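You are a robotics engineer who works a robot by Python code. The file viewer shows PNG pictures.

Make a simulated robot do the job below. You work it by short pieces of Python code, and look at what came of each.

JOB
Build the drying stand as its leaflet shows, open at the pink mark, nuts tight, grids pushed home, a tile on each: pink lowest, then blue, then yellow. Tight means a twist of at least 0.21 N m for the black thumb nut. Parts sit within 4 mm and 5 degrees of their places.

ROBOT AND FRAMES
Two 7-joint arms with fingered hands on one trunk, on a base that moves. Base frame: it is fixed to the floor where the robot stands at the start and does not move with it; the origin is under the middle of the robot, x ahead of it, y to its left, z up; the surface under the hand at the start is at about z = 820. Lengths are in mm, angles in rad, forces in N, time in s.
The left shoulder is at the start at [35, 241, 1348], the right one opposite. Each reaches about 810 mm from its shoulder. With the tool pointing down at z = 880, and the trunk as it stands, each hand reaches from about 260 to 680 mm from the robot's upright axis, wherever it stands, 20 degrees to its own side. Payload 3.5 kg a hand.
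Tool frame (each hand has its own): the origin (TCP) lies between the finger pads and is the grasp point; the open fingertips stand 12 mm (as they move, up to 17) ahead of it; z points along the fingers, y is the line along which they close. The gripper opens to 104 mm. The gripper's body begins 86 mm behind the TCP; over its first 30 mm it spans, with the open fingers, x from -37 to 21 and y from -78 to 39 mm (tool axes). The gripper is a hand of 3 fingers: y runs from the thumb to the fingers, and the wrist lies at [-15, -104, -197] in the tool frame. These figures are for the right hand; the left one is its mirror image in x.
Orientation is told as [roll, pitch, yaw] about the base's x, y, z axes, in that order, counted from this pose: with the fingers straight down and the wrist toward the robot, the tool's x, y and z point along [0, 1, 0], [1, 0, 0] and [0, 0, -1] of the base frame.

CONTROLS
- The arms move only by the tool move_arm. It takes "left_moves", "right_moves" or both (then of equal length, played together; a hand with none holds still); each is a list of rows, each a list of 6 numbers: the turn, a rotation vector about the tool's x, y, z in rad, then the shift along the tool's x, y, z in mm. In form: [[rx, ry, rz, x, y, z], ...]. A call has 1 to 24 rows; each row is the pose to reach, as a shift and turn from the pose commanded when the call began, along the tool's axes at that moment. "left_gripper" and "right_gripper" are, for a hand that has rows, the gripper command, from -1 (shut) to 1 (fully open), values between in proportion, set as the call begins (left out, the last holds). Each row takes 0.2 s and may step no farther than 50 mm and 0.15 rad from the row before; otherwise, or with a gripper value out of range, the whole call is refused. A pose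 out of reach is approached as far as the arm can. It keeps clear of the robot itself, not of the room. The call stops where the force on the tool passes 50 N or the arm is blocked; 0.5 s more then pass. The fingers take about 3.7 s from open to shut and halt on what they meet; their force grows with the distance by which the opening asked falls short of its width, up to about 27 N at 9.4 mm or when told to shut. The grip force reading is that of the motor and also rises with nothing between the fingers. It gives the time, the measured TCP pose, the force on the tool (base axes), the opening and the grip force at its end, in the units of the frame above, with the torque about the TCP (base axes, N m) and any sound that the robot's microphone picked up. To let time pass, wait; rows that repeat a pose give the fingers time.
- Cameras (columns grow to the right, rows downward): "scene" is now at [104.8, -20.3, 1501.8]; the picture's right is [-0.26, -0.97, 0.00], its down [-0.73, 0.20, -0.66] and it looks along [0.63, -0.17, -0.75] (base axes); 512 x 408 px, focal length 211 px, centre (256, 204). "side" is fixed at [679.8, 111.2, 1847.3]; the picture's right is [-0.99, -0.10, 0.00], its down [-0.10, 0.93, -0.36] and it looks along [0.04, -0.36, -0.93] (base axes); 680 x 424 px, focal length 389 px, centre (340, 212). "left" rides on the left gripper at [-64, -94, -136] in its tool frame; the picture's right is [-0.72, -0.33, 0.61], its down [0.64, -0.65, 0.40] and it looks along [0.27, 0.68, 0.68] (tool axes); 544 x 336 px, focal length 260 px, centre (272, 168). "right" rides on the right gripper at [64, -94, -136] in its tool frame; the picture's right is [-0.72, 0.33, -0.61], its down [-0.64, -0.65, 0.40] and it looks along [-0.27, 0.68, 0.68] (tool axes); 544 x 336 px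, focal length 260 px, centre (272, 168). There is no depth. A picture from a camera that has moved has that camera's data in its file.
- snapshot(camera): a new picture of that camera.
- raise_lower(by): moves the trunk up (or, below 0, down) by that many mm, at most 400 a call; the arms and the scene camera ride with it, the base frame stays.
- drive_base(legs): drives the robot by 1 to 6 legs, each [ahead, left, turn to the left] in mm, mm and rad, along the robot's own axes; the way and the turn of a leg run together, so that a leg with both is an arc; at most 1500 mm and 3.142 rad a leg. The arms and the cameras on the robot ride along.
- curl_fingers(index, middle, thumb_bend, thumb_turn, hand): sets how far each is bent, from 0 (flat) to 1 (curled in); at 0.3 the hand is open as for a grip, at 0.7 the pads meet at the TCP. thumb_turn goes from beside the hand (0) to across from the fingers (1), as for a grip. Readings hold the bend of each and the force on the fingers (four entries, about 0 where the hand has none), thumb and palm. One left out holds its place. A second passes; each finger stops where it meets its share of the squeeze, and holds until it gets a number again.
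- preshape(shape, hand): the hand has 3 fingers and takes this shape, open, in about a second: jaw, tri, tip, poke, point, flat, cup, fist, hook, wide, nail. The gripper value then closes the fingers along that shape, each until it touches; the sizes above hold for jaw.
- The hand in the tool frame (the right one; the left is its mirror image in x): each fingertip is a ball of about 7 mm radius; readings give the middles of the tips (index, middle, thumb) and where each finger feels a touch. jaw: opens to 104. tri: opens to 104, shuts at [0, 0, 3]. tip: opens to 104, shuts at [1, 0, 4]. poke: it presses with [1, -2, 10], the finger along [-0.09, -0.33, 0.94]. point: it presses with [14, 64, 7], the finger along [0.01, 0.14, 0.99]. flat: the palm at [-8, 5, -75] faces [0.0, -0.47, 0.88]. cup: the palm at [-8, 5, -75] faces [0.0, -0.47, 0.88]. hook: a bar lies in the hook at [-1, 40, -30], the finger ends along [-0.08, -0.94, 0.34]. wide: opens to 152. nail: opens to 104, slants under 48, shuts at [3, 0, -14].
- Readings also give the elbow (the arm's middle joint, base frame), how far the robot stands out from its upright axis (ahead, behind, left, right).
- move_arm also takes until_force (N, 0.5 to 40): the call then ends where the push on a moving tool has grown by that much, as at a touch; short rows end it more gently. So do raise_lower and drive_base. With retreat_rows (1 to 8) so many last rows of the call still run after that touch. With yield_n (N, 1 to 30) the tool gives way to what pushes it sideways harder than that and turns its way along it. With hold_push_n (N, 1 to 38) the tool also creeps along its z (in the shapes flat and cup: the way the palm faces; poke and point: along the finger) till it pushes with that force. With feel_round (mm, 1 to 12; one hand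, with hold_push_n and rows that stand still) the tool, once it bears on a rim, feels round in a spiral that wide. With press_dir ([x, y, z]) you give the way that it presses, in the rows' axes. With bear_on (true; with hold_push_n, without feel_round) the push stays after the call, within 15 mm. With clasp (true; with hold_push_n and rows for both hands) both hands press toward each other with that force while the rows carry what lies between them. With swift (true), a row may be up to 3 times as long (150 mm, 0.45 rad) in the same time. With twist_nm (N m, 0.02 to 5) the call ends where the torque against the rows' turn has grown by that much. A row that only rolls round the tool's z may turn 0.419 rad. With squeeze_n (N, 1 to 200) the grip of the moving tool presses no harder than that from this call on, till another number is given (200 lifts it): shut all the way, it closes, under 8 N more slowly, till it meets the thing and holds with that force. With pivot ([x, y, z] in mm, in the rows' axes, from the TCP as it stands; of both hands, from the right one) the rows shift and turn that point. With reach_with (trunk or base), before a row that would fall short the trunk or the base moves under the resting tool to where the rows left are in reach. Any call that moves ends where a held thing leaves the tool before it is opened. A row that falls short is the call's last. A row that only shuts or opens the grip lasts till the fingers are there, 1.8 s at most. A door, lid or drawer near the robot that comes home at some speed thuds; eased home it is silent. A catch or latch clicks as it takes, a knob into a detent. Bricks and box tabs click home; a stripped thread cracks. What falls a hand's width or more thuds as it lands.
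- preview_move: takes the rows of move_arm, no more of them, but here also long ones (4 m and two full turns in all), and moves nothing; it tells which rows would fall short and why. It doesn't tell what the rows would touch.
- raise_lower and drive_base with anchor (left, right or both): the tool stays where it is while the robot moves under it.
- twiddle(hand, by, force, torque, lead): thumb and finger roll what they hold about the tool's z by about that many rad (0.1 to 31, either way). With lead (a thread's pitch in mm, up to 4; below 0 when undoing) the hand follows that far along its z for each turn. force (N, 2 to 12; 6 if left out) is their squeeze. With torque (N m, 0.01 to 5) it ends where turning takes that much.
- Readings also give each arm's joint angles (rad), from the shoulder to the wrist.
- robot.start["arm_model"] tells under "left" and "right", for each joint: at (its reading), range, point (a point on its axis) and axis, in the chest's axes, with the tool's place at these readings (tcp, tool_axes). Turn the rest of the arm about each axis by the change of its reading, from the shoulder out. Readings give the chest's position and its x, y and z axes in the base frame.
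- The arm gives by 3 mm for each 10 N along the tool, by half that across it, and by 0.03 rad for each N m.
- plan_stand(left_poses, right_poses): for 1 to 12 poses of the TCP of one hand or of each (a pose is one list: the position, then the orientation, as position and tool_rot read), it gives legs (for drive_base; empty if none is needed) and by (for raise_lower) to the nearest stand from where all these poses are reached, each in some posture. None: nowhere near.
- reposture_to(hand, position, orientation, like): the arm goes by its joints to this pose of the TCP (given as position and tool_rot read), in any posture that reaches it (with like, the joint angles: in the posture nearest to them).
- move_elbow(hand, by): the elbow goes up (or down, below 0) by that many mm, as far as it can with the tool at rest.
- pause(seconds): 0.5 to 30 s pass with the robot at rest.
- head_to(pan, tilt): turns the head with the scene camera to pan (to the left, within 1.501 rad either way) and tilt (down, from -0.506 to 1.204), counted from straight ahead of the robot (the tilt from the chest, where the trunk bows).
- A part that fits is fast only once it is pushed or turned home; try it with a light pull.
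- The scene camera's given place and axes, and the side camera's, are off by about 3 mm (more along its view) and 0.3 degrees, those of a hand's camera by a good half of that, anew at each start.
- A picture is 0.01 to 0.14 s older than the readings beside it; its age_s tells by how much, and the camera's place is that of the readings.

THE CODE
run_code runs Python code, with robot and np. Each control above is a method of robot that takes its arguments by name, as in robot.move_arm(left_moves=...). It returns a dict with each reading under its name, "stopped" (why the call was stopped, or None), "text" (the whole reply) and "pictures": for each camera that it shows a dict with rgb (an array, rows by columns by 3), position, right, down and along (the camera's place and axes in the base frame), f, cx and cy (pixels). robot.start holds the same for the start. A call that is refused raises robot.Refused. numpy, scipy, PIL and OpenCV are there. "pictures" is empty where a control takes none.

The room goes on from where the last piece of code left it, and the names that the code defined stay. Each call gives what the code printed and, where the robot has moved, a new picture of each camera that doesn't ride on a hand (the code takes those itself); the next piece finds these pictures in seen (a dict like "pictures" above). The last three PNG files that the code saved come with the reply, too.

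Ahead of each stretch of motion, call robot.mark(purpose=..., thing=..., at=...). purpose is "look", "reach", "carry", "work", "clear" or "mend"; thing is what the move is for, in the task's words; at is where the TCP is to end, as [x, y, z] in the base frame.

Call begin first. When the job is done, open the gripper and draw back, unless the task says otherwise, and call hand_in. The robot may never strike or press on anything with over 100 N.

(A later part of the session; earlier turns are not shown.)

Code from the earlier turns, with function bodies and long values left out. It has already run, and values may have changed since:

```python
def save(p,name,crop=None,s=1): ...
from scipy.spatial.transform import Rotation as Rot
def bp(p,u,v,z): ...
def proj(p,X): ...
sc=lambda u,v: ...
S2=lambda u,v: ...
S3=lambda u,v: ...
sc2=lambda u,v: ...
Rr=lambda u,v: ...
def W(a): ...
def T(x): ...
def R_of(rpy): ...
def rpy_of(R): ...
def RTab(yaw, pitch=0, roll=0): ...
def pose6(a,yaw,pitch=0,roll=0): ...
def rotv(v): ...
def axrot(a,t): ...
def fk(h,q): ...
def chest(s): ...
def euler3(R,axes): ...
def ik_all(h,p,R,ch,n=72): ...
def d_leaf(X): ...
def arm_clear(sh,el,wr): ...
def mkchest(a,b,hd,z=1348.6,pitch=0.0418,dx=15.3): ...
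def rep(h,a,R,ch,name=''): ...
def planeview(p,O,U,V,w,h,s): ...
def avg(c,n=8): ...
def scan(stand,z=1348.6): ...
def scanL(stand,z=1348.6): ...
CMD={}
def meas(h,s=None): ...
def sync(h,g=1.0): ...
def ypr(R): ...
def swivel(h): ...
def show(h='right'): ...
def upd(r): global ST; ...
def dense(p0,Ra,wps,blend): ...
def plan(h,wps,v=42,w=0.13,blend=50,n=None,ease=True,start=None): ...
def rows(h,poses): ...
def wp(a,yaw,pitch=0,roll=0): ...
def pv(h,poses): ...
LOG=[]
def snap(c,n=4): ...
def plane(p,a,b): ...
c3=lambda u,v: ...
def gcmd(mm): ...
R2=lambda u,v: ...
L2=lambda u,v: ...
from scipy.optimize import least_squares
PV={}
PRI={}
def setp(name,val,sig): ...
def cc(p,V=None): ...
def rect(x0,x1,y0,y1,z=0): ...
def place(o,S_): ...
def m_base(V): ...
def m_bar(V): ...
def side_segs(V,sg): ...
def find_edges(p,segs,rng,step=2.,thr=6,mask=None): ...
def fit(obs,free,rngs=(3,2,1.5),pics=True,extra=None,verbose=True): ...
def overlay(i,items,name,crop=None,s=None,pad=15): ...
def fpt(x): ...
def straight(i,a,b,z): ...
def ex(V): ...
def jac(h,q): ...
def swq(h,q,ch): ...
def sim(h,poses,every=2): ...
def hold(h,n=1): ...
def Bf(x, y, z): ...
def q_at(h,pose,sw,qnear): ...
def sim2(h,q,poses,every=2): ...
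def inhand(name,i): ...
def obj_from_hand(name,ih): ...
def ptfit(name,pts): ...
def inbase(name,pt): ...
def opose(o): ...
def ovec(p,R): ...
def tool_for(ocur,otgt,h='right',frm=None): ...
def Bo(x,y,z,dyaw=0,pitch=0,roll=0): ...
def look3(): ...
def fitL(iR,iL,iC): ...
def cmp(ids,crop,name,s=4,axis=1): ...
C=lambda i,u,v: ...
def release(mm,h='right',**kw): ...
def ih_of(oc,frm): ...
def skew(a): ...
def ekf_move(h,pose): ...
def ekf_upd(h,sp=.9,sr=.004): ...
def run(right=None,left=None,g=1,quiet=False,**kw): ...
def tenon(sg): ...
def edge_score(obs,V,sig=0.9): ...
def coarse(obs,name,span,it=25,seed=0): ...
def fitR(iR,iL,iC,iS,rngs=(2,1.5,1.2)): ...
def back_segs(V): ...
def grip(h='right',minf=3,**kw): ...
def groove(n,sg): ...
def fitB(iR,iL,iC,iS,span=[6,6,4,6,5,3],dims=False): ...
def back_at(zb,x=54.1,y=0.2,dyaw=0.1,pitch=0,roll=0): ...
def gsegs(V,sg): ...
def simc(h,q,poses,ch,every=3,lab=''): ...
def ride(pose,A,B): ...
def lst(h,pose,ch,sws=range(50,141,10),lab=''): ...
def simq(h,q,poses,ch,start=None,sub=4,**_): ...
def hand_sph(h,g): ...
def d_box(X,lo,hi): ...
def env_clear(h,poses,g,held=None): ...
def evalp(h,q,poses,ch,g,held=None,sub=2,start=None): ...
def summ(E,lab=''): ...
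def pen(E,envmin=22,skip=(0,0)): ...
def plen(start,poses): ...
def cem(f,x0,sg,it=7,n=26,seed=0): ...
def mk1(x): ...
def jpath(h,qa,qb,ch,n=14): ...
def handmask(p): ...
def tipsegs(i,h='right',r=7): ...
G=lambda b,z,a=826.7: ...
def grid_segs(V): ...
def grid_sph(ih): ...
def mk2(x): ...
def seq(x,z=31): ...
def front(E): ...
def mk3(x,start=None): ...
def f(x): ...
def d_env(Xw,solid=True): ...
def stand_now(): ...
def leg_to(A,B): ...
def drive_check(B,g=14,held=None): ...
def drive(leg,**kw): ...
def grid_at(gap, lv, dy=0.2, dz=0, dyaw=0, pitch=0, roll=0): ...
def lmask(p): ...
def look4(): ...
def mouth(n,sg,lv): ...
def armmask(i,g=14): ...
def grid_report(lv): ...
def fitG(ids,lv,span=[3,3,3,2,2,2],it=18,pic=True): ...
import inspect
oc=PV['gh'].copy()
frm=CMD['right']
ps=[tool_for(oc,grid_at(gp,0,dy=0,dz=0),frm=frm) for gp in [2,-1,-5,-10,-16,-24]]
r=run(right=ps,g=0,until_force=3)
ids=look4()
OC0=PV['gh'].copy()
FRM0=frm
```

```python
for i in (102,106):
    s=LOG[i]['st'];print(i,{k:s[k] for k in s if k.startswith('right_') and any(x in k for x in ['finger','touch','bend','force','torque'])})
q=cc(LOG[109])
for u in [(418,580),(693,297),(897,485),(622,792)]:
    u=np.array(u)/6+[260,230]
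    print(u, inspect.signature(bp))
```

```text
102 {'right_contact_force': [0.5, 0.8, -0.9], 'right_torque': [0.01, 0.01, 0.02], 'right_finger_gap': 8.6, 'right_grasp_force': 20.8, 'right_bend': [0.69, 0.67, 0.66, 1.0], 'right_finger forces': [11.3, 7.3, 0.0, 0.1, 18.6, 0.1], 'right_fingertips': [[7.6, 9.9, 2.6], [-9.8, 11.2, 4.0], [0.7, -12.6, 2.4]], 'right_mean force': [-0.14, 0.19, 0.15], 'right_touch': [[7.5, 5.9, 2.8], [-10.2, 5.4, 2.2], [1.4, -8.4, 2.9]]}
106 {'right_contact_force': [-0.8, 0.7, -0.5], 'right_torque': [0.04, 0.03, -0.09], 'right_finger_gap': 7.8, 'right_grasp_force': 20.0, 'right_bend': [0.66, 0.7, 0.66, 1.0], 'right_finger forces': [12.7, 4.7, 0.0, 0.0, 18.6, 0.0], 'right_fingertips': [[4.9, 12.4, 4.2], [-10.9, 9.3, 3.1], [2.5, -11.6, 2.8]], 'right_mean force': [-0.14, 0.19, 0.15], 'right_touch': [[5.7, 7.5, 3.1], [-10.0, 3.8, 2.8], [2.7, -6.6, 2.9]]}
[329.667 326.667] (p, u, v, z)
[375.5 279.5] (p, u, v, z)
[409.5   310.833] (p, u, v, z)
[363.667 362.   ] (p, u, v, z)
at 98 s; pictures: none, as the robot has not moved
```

```python
print(np.round(grid_segs(PV)[:14],1).tolist())
setp('gh',[530,215,862,-21,0,0],[10,10,10,8,8,8])
d,w,t=PV['grid_d'][:3]
def cornerfit(name,obs):
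    def f(x):
        return np.concatenate([(proj(cc(LOG[i]),place(x,[pt])[0])-uv)/.5 for i,pt,uv in obs]+[(x-PRI[name][0])/PRI[name][1]])
    s=least_squares(f,PV[name]);PV[name]=s.x;print(name,s.x,np.round(s.fun[:2*len(obs)]*.5,1))
RL,RR,FL,FR=[d,w/2,0],[d,-w/2,0],[0,w/2,0],[0,-w/2,0]
S=lambda u:np.array(u)/6+[260,230];C=lambda u:np.array(u)/9+[225,160];L=lambda u:np.array(u)/5+[130,0];Rr=lambda u:np.array(u)/1.8
cornerfit('gh',[(109,RL,S((418,580))),(109,RR,S((693,297))),(109,FR,S((897,485))),(109,FL,S((622,792))),(108,RL,C((277,498))),(108,RR,C((648,597))),(108,FL,C((168,708))),(107,FL,L((668,638))),(107,RL,L((526,577))),(107,FR,L((903,235))),(106,RL,Rr((448,194))),(106,FL,Rr((320,247)))])
overlay(106,[('gh',range(14))],'a.png');overlay(107,[('gh',range(14))],'b.png');overlay(109,[('gh',range(14)),'sLf','sRf','base'],'c.png')
```

```text
[[[0.0, -82.7, 0.0], [0.0, -19.5, 0.0]], [[0.0, 19.5, 0.0], [0.0, 82.7, 0.0]], [[0.0, 82.7, 0.0], [114.8, 82.7, 0.0]], [[114.8, 82.7, 0.0], [114.8, -82.7, 0.0]], [[114.8, -82.7, 0.0], [0.0, -82.7, 0.0]], [[-12.6, -19.5, 13.2], [-12.6, 19.5, 13.2]], [[-12.6, 19.5, 13.2], [0.0, 19.5, 13.2]], [[0.0, 19.5, 13.2], [0.0, -19.5, 13.2]], [[0.0, -19.5, 13.2], [-12.6, -19.5, 13.2]], [[-12.6, -19.5, -5.8], [-12.6, 19.5, -5.8]], [[-12.6, 19.5, -5.8], [0.0, 19.5, -5.8]], [[0.0, -82.7, -5.8], [0.0, -19.5, -5.8]], [[0.0, 19.5, -5.8], [0.0, 82.7, -5.8]], [[0.0, 82.7, -5.8], [114.8, 82.7, -5.8]]]
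gh [529.18  211.063 860.41  -21.228   1.2    -3.437] [-0.3  0.5 -0.1 -1.1  0.4  0.   0.   0.4 -0.5  0.4  0.4  0.5 -0.1  0.7  1.5  0.9 -0.3  1.2  0.   0.   0.7  0.2  0.6 -0.7]
at 98 s; pictures: a.png, b.png, c.png
```

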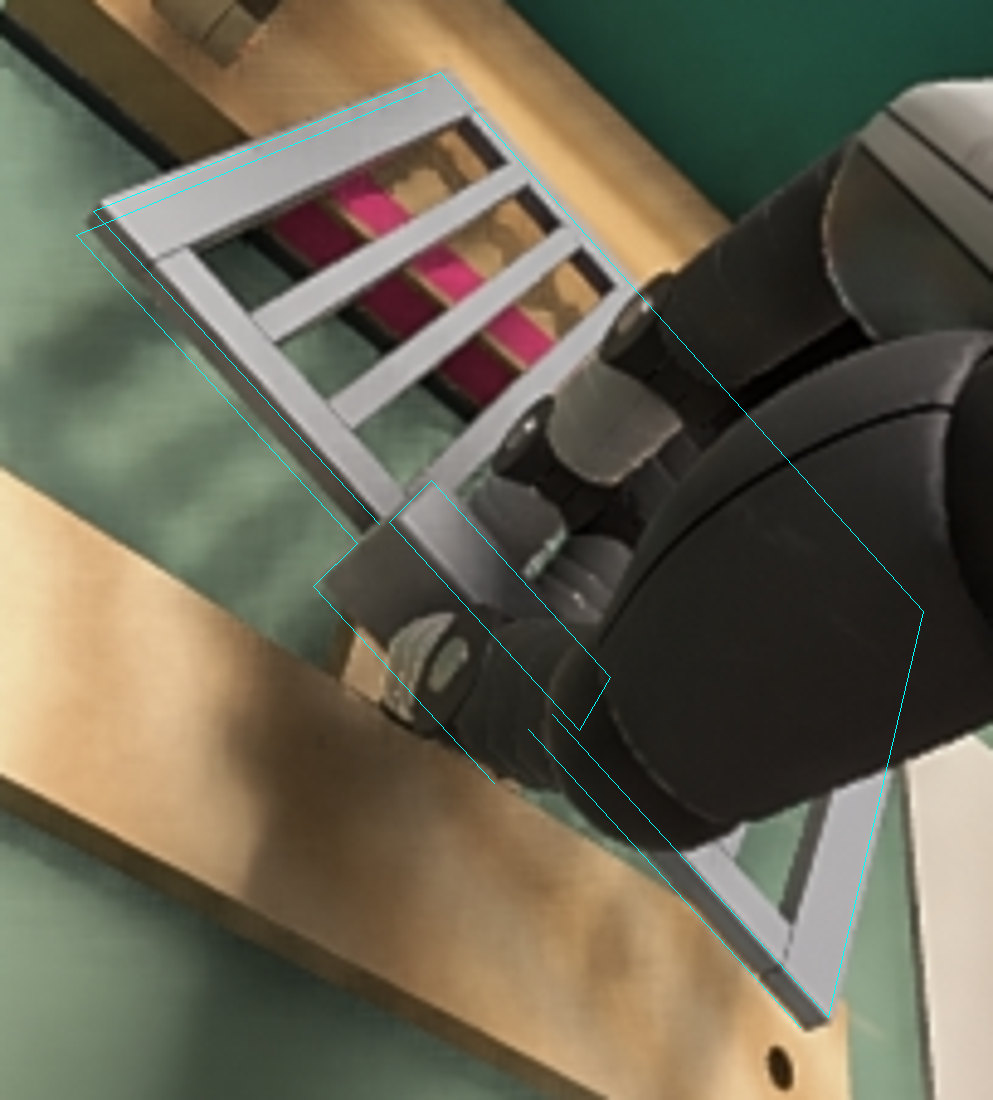

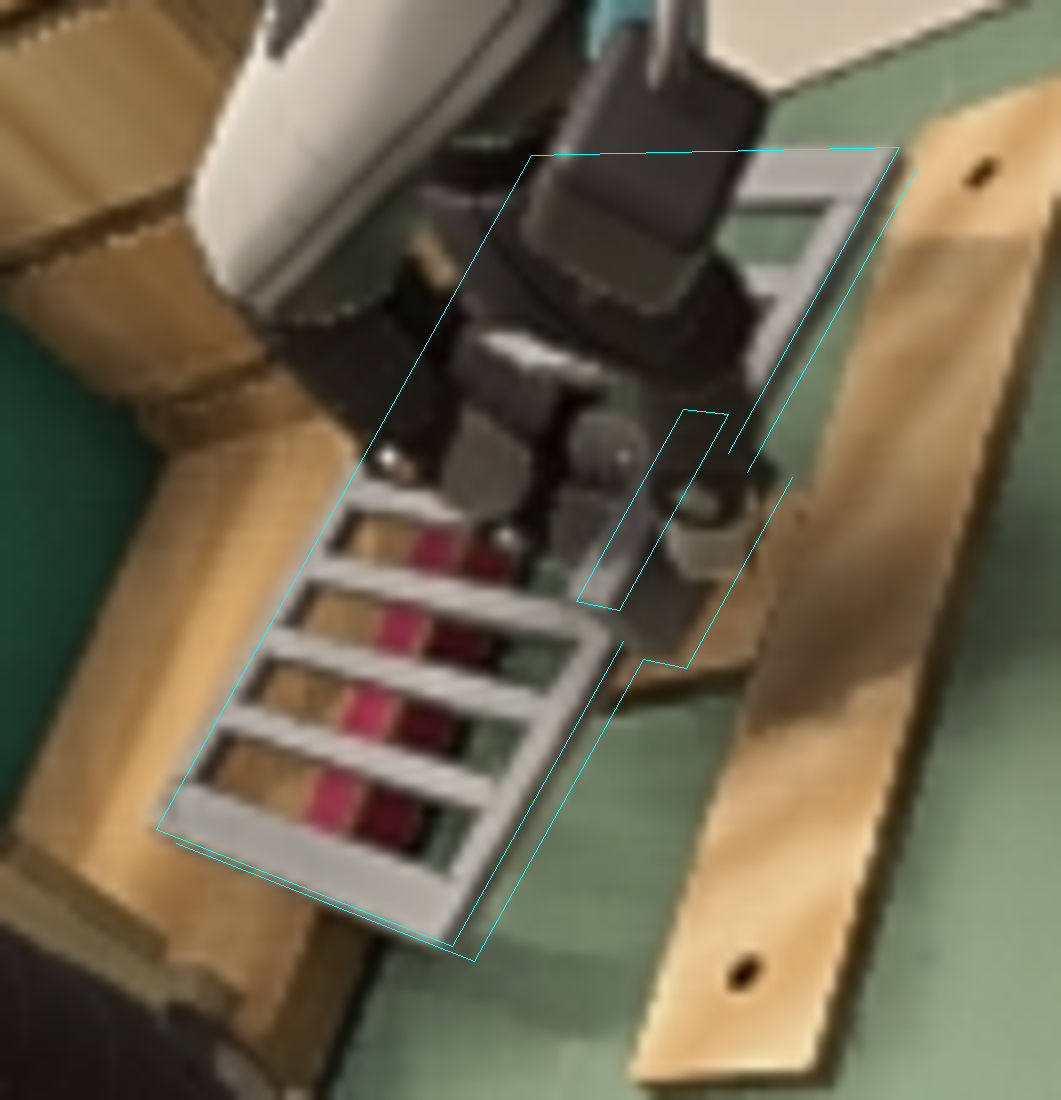

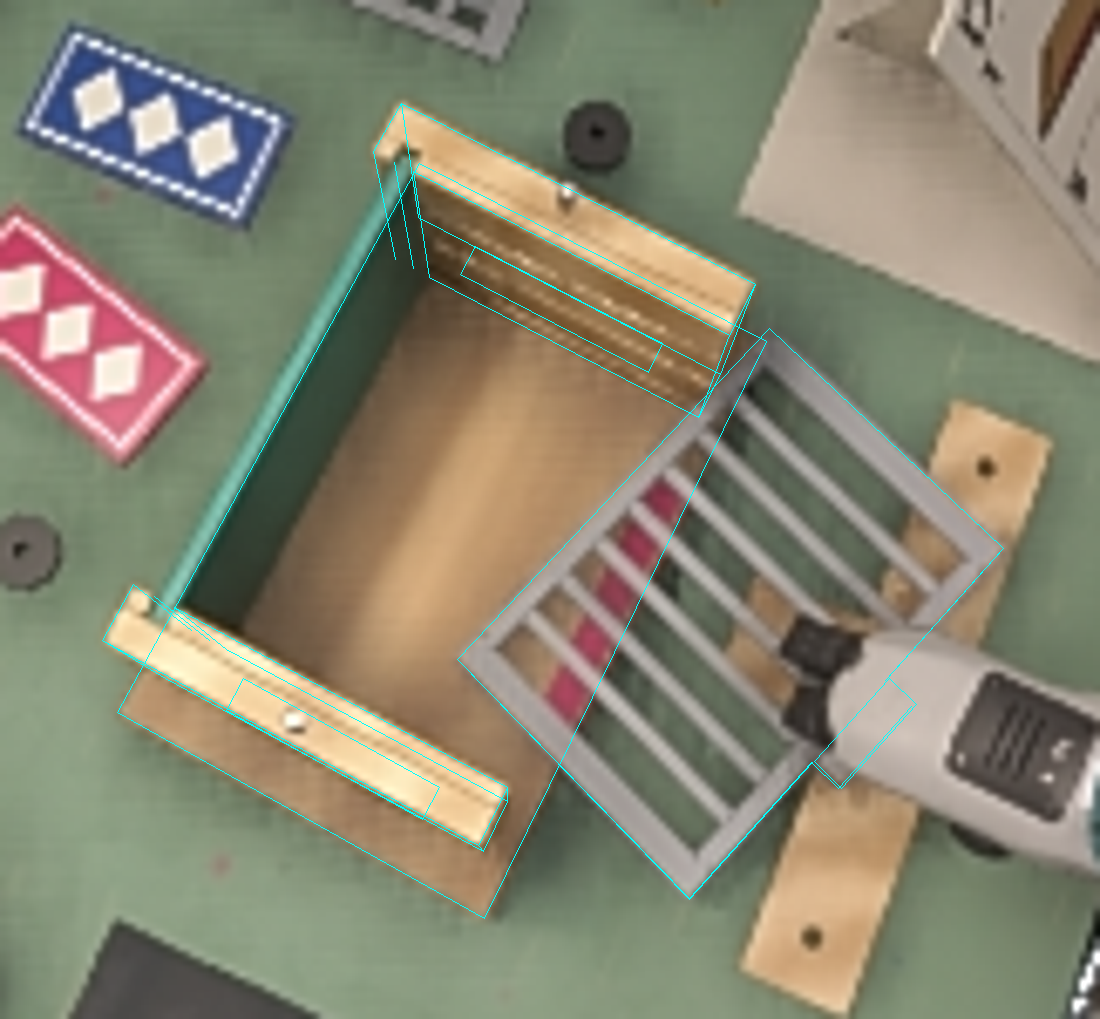

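```python
setp('gh',PV['gh'],[10,10,10,3,3,3])
fitG(ids,0,span=[2,2,2,1.5,1.5,1.5],it=15)
for y in [-82,-60,-45,-35,0,82]: print(y,np.round(inbase('gh',[d,y,-t/2]),1))
print('handle centre',inbase('gh',[-6.3,0,8]))
ihn=ih_of(PV['gh'],meas('right'));ih0=ih_of(OC0,FRM0)
for ih in (ih0,ihn):
    print(np.round(ih[0],1),np.round(ih[1],3).tolist())
    for i,tp in enumerate(LOG[102 if ih is ih0 else 106]['st']['right_fingertips']): print('  tip in grid frame',np.round(ih[1].T@(np.array(tp)-ih[0]),1))
```

```text
coarse [-0.6  0.6  1.8 -0.5 -0.7  0.3]
gh [529.55, 211.01, 862.2, -21.47, 1.24, -2.85] +-[0.2, 0.15, 0.24, 0.1, 0.14, 0.12]
pic106 [0.2764, -0.3218, 0.7966, 0.0006, -0.0005, -0.0002] 
pic107 [0.0337, -0.4162, 0.3088, -0.0003, 0.0012, -0.0007] 
pic108 [-0.0082, -0.025, 0.0213, -0.0001, 0.0001, -0.0001] 
rms [(106, 'gh', 0.23), (107, 'gh', 0.18), (108, 'gh', 0.17), (109, 'gh', 0.1), (106, 'sLf', 0.21), (106, 'gR', 0.15), (106, 'mat', 0.06), (106, 'bar', 0.08), (107, 'sLf', 0.16), (107, 'sRf', 0.17), (107, 'bar', 0.17), (107, 'gR', 0.21), (108, 'base', 0.16), (108, 'sLf', 0.24), (108, 'sRf', 0.14)]
rearL [ 39.4 -40.8  -6.9] rearR [ -9.3 -33.2   1.3] front [-94.5  -3.   -0.3] yaw -17.21 pitch 1.24 roll -2.85
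-82 [ -74.1 -115.1   19.7]
-60 [-67.6 -94.1  18.6]
-45 [-63.2 -79.7  17.8]
-35 [-60.2 -70.2  17.3]
0 [-49.9 -36.8  15.6]
82 [-25.8  41.5  11.5]
handle centre [-165.156   -0.527   29.092]
[-0.1  5.2 10.5] [[0.031, 0.999, -0.019], [0.985, -0.027, 0.172], [0.171, -0.024, -0.985]]
  tip in grid frame [3.6 7.7 8.4]
  tip in grid frame [ 4.5 -9.7  7.6]
  tip in grid frame [-18.8   1.4   4.9]
[-2.6  5.6 11.6] [[-0.261, 0.965, 0.029], [0.946, 0.25, 0.205], [0.19, 0.081, -0.978]]
  tip in grid frame [3.1 8.4 8.8]
  tip in grid frame [ 4.1 -7.8  8.8]
  tip in grid frame [-19.3  -0.1   5.2]
at 98 s; pictures: a.png, b.png
```

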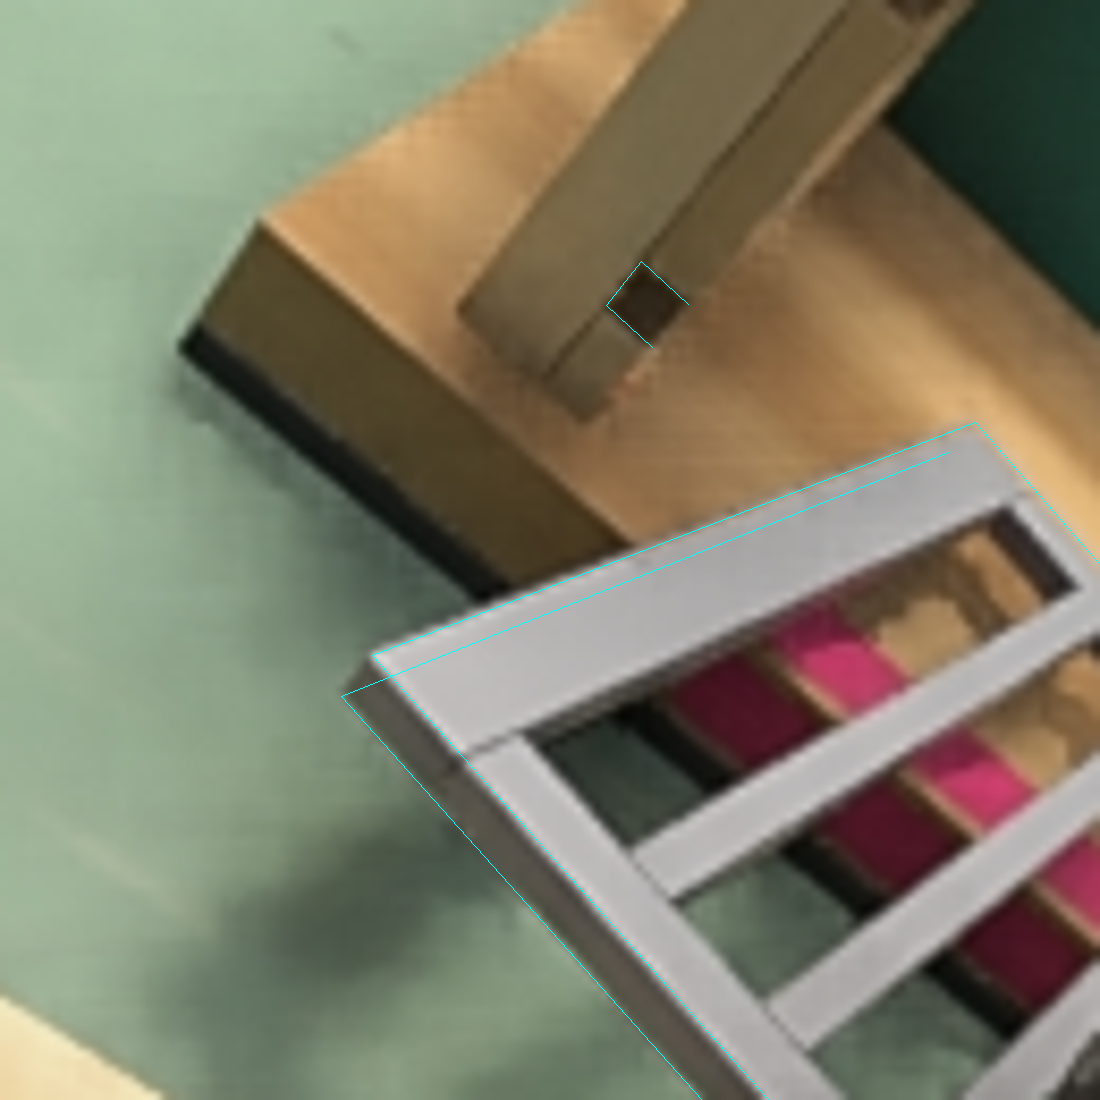

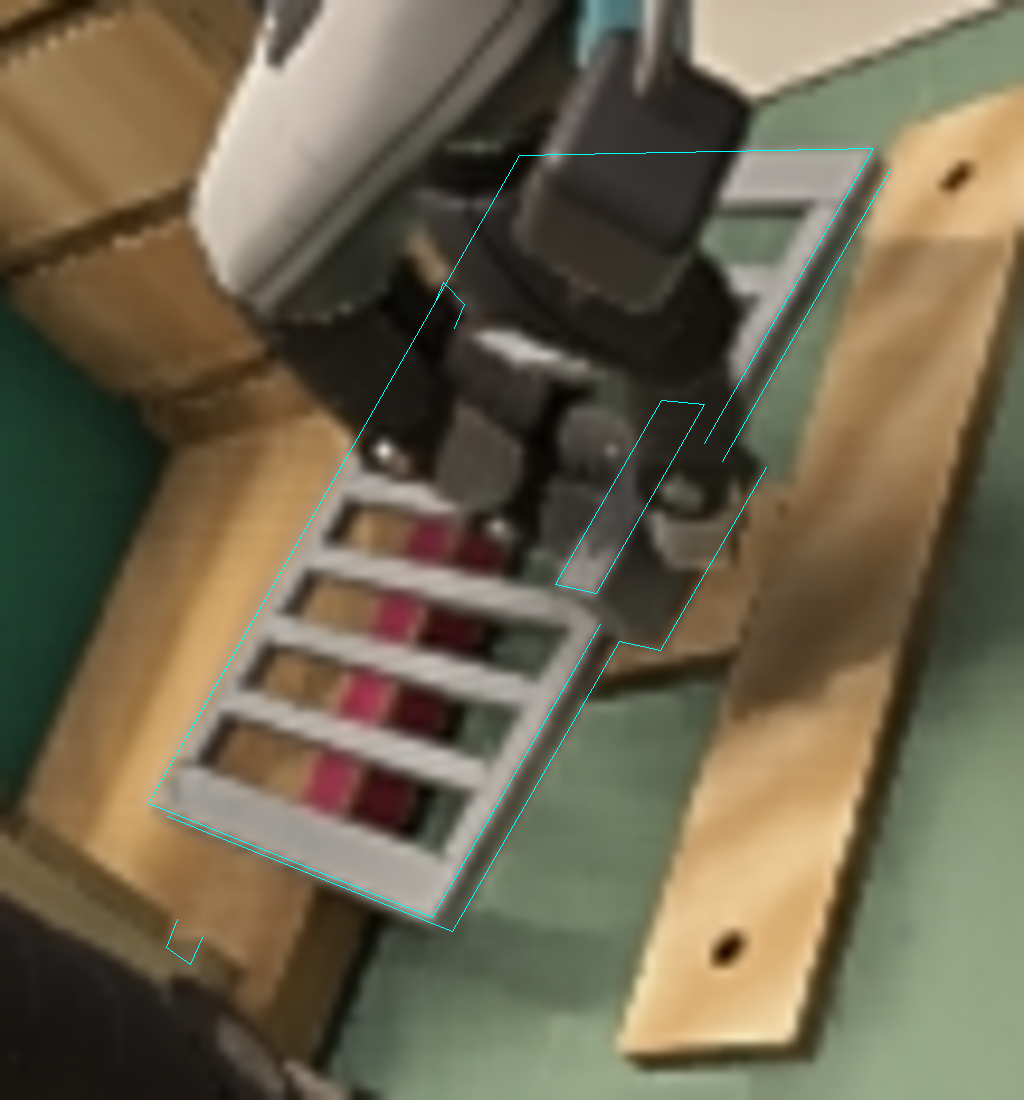

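```python
from scipy.spatial.transform import Slerp
def ih_mix(a,b,s): return (a[0]*(1-s)+b[0]*s, Slerp([0,1],Rot.from_matrix([a[1],b[1]]))(s).as_matrix())
def tool_ih(o,ih):
    p,R=opose(o);Rt=R@ih[1].T;return p-Rt@ih[0],Rt
def grid_L(xL,yL,th,lv,dz=0,pitch=0,roll=0):
    # pose from the left rear corner (stand frame)
    d,w,t=PV['grid_d'][:3];p,R=opose(Bo(xL,yL,PV['gr'][lv]+dz,th,pitch,roll));return ovec(p+R@[-d,-w/2,t/2],R)
xP=-64.5
onP=lambda yL,th: xP+(yL+84)*np.tan(np.radians(-th))
o1=grid_L(onP(74,-6),74,-6,0)
tg=tool_ih(o1,ih_mix(ihn,ih0,.3))
print(np.round(T(CMD['right'][0]),1),ypr(CMD['right'][1]),np.round(T(meas('right')[0]),1),'->',np.round(T(tg[0]),1),ypr(tg[1]))
ps=plan('right',[tg],n=5)
robot.mark(purpose='mend',thing='first grid, caught at the groove mouth',at=tg[0].tolist())
r=run(right=ps,g=0,until_force=4)
print(r['right_fingertips'])
ids=look4();setp('gh',o1,[10,10,10,3,3,3]);fitG(ids,0,span=[3,3,3,5,2,2],it=22)
for y in [-82,-75,-68,0,82.6]: print(y,np.round(inbase('gh',[d,y,-t/2]),1))
```

```text
[522.4 214.6 872.6] [-5.855 -9.885 -0.962] [522.4 214.6 872.6] -> [511.3 220.1 872.5] [ -0.384 -11.152   0.901]
right t=99.7 tab [511.8 220.1 872.5] ypr [ -0.5 -11.2   0.9] F [-0.8  0.1 -0.3] M [-0.    0.01 -0.05] gap 7.6 grip 19.9 ff [12.2, 6.6, 0.0, 0.0, 19.5, 0.0]
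   q [0.407, 0.457, -1.134, 1.759, -0.314, -1.353, 1.478] swivel 48 d 414 clear 166 chest z 1347.7 stopped None
[[4.9, 12.4, 4.2], [-10.9, 9.1, 4.1], [1.0, -11.0, 2.6]]
coarse [ 0.2 -0.7  0.1 -0.6 -0.2 -0.6]
gh [519.56, 217.62, 862.22, -10.76, 0.46, -0.69] +-[0.22, 0.15, 0.26, 0.1, 0.15, 0.13]
pic110 [-0.1479, 0.0292, 0.2782, 0.0009, -0.0004, -0.0006] 
pic111 [0.0245, -0.4059, 0.346, -0.0004, 0.0011, -0.0006] 
pic112 [-0.0235, 0.0261, -0.0436, -0.0005, 0.0001, -0.0003] 
rms [(110, 'gh', 0.26), (111, 'gh', 0.19), (112, 'gh', 0.21), (113, 'gh', 0.09), (110, 'sLf', 0.22), (110, 'gR', 0.03), (110, 'mat', 0.09), (110, 'bar', 0.06), (111, 'sLf', 0.15), (111, 'sRf', 0.16), (111, 'bar', 0.12), (111, 'gR', 0.19), (112, 'base', 0.17), (112, 'sLf', 0.23), (112, 'sRf', 0.11), (112, 'bar', 0.14)]
rearL [ 18.5 -10.6  -2.2] rearR [-0.2 -9.6 -0.2] front [-104.9    2.9   -0.3] yaw -6.50 pitch 0.46 roll -0.69
-82 [-65.1 -91.4  18.1]
-75 [-64.3 -84.4  18.1]
-68 [-63.5 -77.5  18. ]
0 [-55.9  -9.9  17.2]
82.6 [-46.5  72.2  16.2]
at 100 s; pictures: scene, side, a.png, b.png
```

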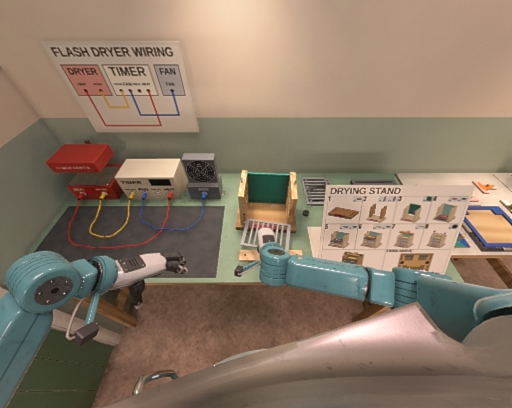

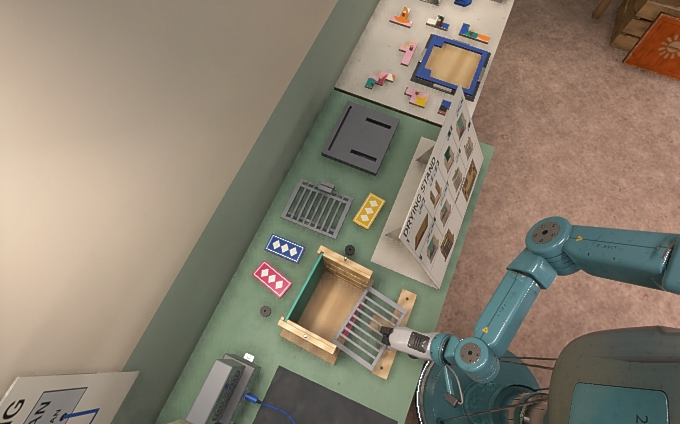

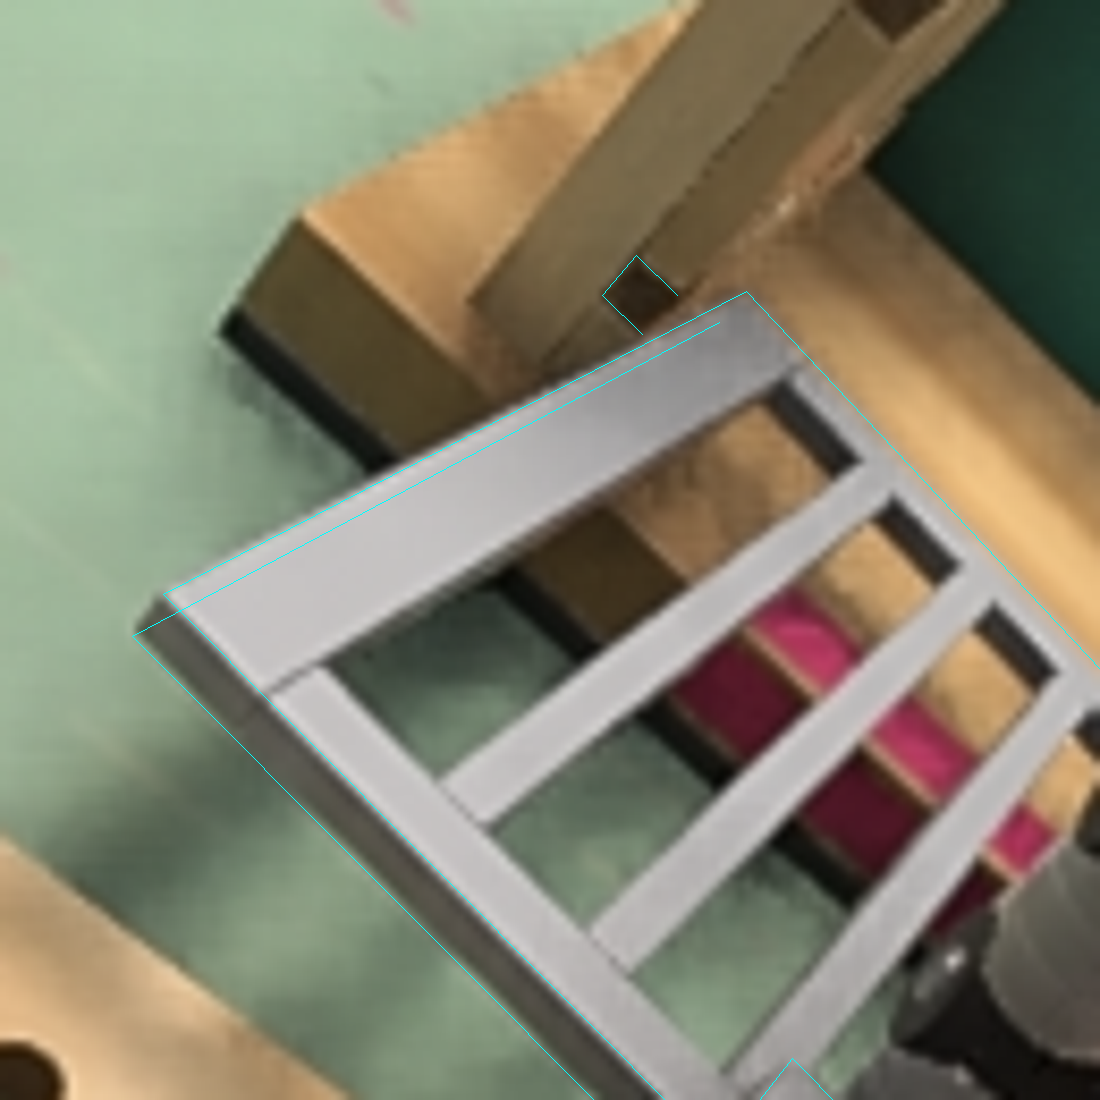

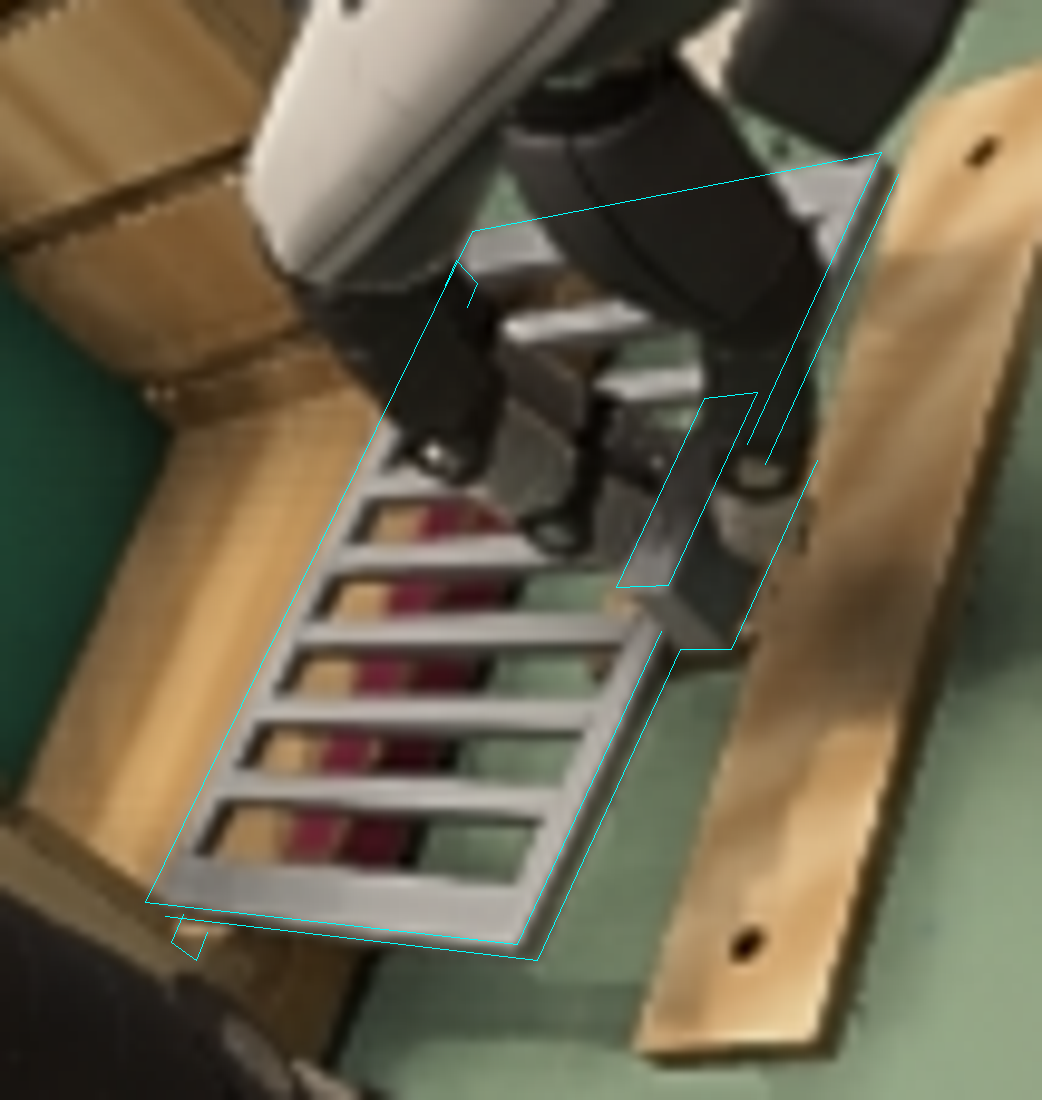

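```python
ih1=ih_of(PV['gh'],CMD['right'])
os_=[grid_L(onP(73.5,-6.2),73.5,-6.2,0),grid_L(onP(76,-5.6),76,-5.6,0),grid_L(onP(79,-4.8),79,-4.8,0),grid_L(onP(82,-4),82,-4,0),grid_L(onP(84.5,-3.5),84.5,-3.5,0)]
ps=[tool_ih(o,ih1) for o in os_]
for p in ps: print(np.round(T(p[0]),1),np.round(ypr(p[1]),2))
robot.mark(purpose='mend',thing='first grid into both grooves',at=ps[-1][0].tolist())
r=run(right=ps,g=0,until_force=4)
print(r['right_fingertips'])
ids=look4();setp('gh',os_[-1],[10,10,10,3,3,3]);fitG(ids,0,span=[3,3,3,5,2,2],it=22)
for y in [-82.6,0,82.6]: print(y,np.round(inbase('gh',[d,y,-t/2]),1))
```

```text
[510.7 220.5 872.7] [ -0.21 -11.73   1.51]
[510.  221.7 872.7] [  0.39 -11.73   1.51]
[509.1 223.  872.7] [  1.19 -11.73   1.51]
[508.1 224.2 872.7] [  1.99 -11.73   1.51]
[507.6 225.7 872.7] [  2.49 -11.73   1.51]
right t=101.0 tab [508.1 224.6 872.7] ypr [  2.3 -11.5   1.2] F [-0.  -0.6  0.2] M [ 0.02  0.01 -0.14] gap 7.6 grip 19.6 ff [13.3, 6.6, 0.0, 0.0, 19.0, 0.1]
   q [0.403, 0.473, -1.147, 1.773, -0.318, -1.314, 1.464] swivel 49 d 412 clear 167 chest z 1347.7 stopped None
[[4.6, 11.5, 4.0], [-11.2, 9.5, 4.9], [1.0, -10.0, 2.7]]
coarse [-1.1 -0.8  0.2  0.3 -0.3 -0.3]
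gh [516.15, 222.25, 862.44, -7.57, -0.0, -0.53] +-[0.23, 0.14, 0.27, 0.1, 0.14, 0.12]
pic114 [0.4714, 0.1285, 0.7545, 0.0004, 0.0008, -0.0006] 
pic115 [0.0495, -0.6649, 0.5523, -0.0004, 0.0012, -0.0003] 
pic116 [0.01, 0.0384, -0.0155, -0.0006, 0.0001, -0.0002] 
rms [(114, 'gh', 0.27), (115, 'gh', 0.17), (116, 'gh', 0.23), (117, 'gh', 0.1), (114, 'sLf', 0.55), (114, 'mat', 0.05), (114, 'bar', 0.06), (115, 'sLf', 0.25), (115, 'sRf', 0.17), (115, 'bar', 0.12), (115, 'gR', 0.26), (116, 'base', 0.18), (116, 'sLf', 0.23), (116, 'sRf', 0.14), (116, 'bar', 0.12)]
rearL [10.7  0.5 -0.8] rearR [1.2 0.8 0.7] front [-108.6    7.3   -0.1] yaw -3.31 pitch -0.00 roll -0.53
-82.6 [-63.8 -81.6  19.1]
0 [-59.    0.8  18.3]
82.6 [-54.3  83.3  17.5]
at 101 s; pictures: scene, side, a.png, b.png
```

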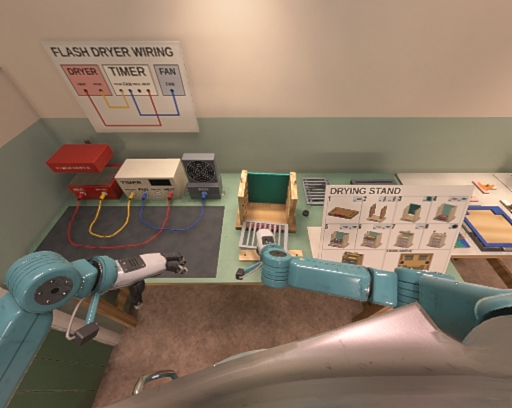

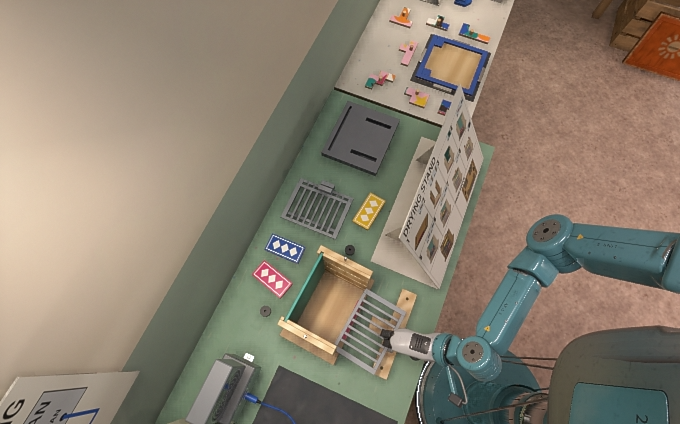

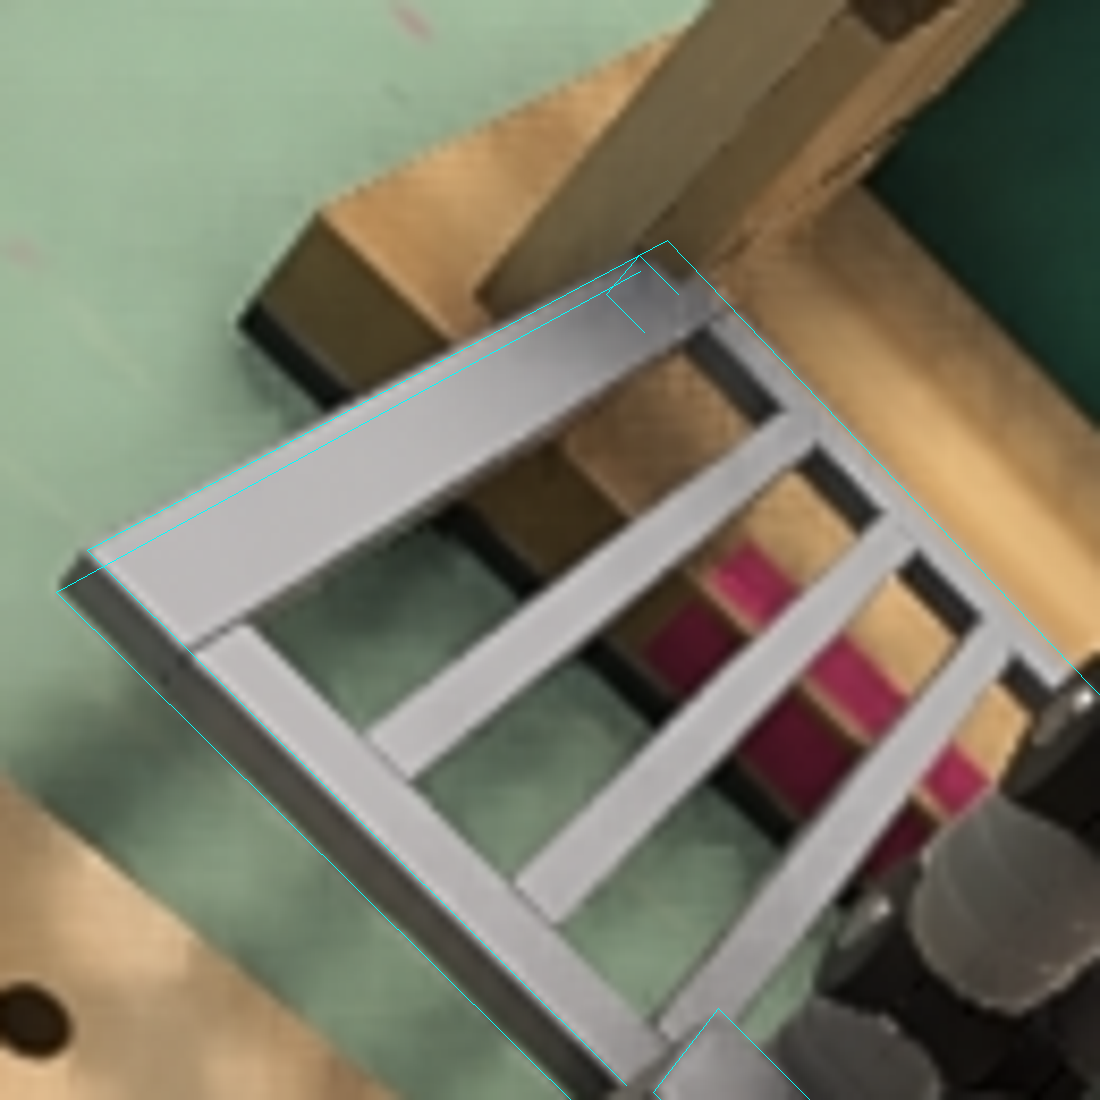

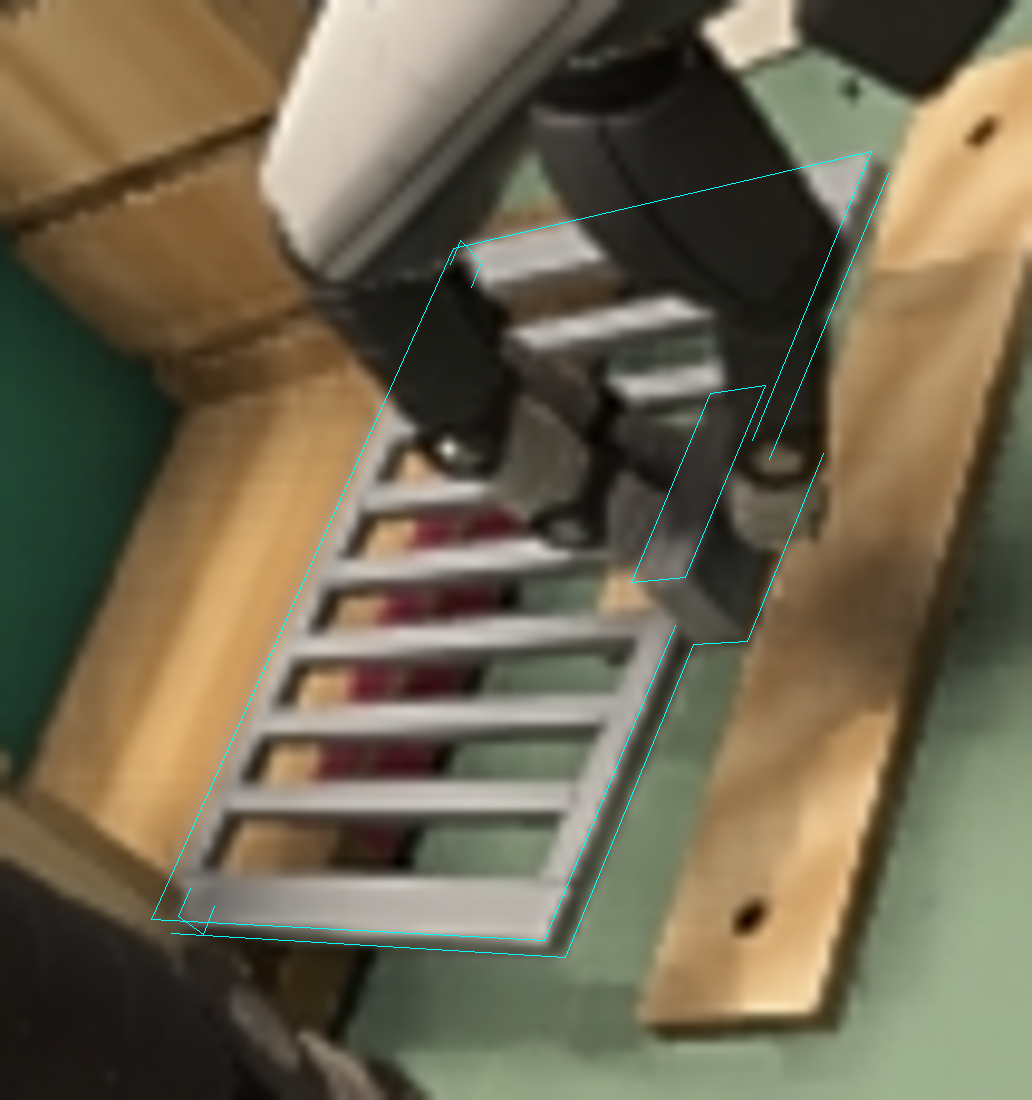

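```python
ex=W(Bf(1,0,0))-W(Bf(0,0,0));ey=W(Bf(0,1,0))-W(Bf(0,0,0));ez=np.array([0,0,1.])
def sb(p): return Rot.from_euler('z',-np.radians(PV['base'][3])).apply(T(p)-PV['base'][:3])
p0,R0=CMD['right'];print(sb(p0),sb(meas('right')[0]))
Rz=lambda R,dg:R@Rot.from_euler('z',np.radians(dg)).as_matrix()
ps=[(p0+ex*x+ey*y,Rz(R0,a)) for x,y,a in [(1,-2,0),(3,-4.5,0),(7,-6.8,.3),(11,-8,1),(14,-8.3,1.6)]]
print(ypr(ps[-1][1]))
robot.mark(purpose='work',thing='first grid into the lowest groove',at=(p0+ex*109-ey*8.3).tolist())
r=run(right=ps,g=0,until_force=4)
print(r['right_fingertips'])
ids=look4();setp('gh',grid_at(-20,0),[10,10,10,3,3,3]);fitG(ids,0,span=[3,3,3,5,2,2],it=15)
```

```text
[-182.429   10.257   31.502] [-181.811    9.192   31.438]
[15.734 -0.038  0.326]
right t=102.6 tab [520.2 216.5 872.4] ypr [ 8.4 -5.6  0.8] F [ 0.1 -0.6  0.1] M [-0.02 -0.02 -0.03] gap 7.6 grip 19.7 ff [11.4, 8.6, 0.0, 0.0, 18.9, 0.0]
   q [0.408, 0.487, -1.122, 1.759, -0.297, -1.292, 1.471] swivel 50 d 414 clear 158 chest z 1347.7 stopped None
[[3.8, 10.8, 3.8], [-11.2, 9.5, 4.9], [-1.6, -11.0, 1.8]]
coarse [-1.9  0.4 -0.4  0.8 -0.2 -0.2]
gh [527.99, 213.74, 862.35, -3.5, 0.49, -0.19] +-[0.22, 0.13, 0.25, 0.09, 0.13, 0.11]
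pic118 [0.4189, -0.0626, 0.8934, 0.0002, 0.0003, -0.0004] 
pic119 [0.0824, -0.6227, 0.5388, -0.0004, 0.0012, -0.0002] 
pic120 [0.0054, -0.0124, -0.0189, -0.0001, 0.0001, -0.0001] 
rms [(118, 'gh', 0.21), (119, 'gh', 0.16), (120, 'gh', 0.19), (121, 'gh', 0.1), (118, 'sLf', 0.5), (118, 'gR', 0.36), (118, 'mat', 0.06), (118, 'bar', 0.09), (119, 'sLf', 0.19), (119, 'sRf', 0.16), (119, 'bar', 0.11), (119, 'gR', 0.25), (120, 'base', 0.11), (120, 'sLf', 0.25), (120, 'sRf', 0.14), (120, 'bar', 0.18)]
rearL [17.5  1.2 -1.4] rearR [19.7  1.2 -0.9] front [-96.2  -0.3  -0.2] yaw 0.76 pitch 0.49 roll -0.19
at 103 s; pictures: scene, side, a.png, b.png
```

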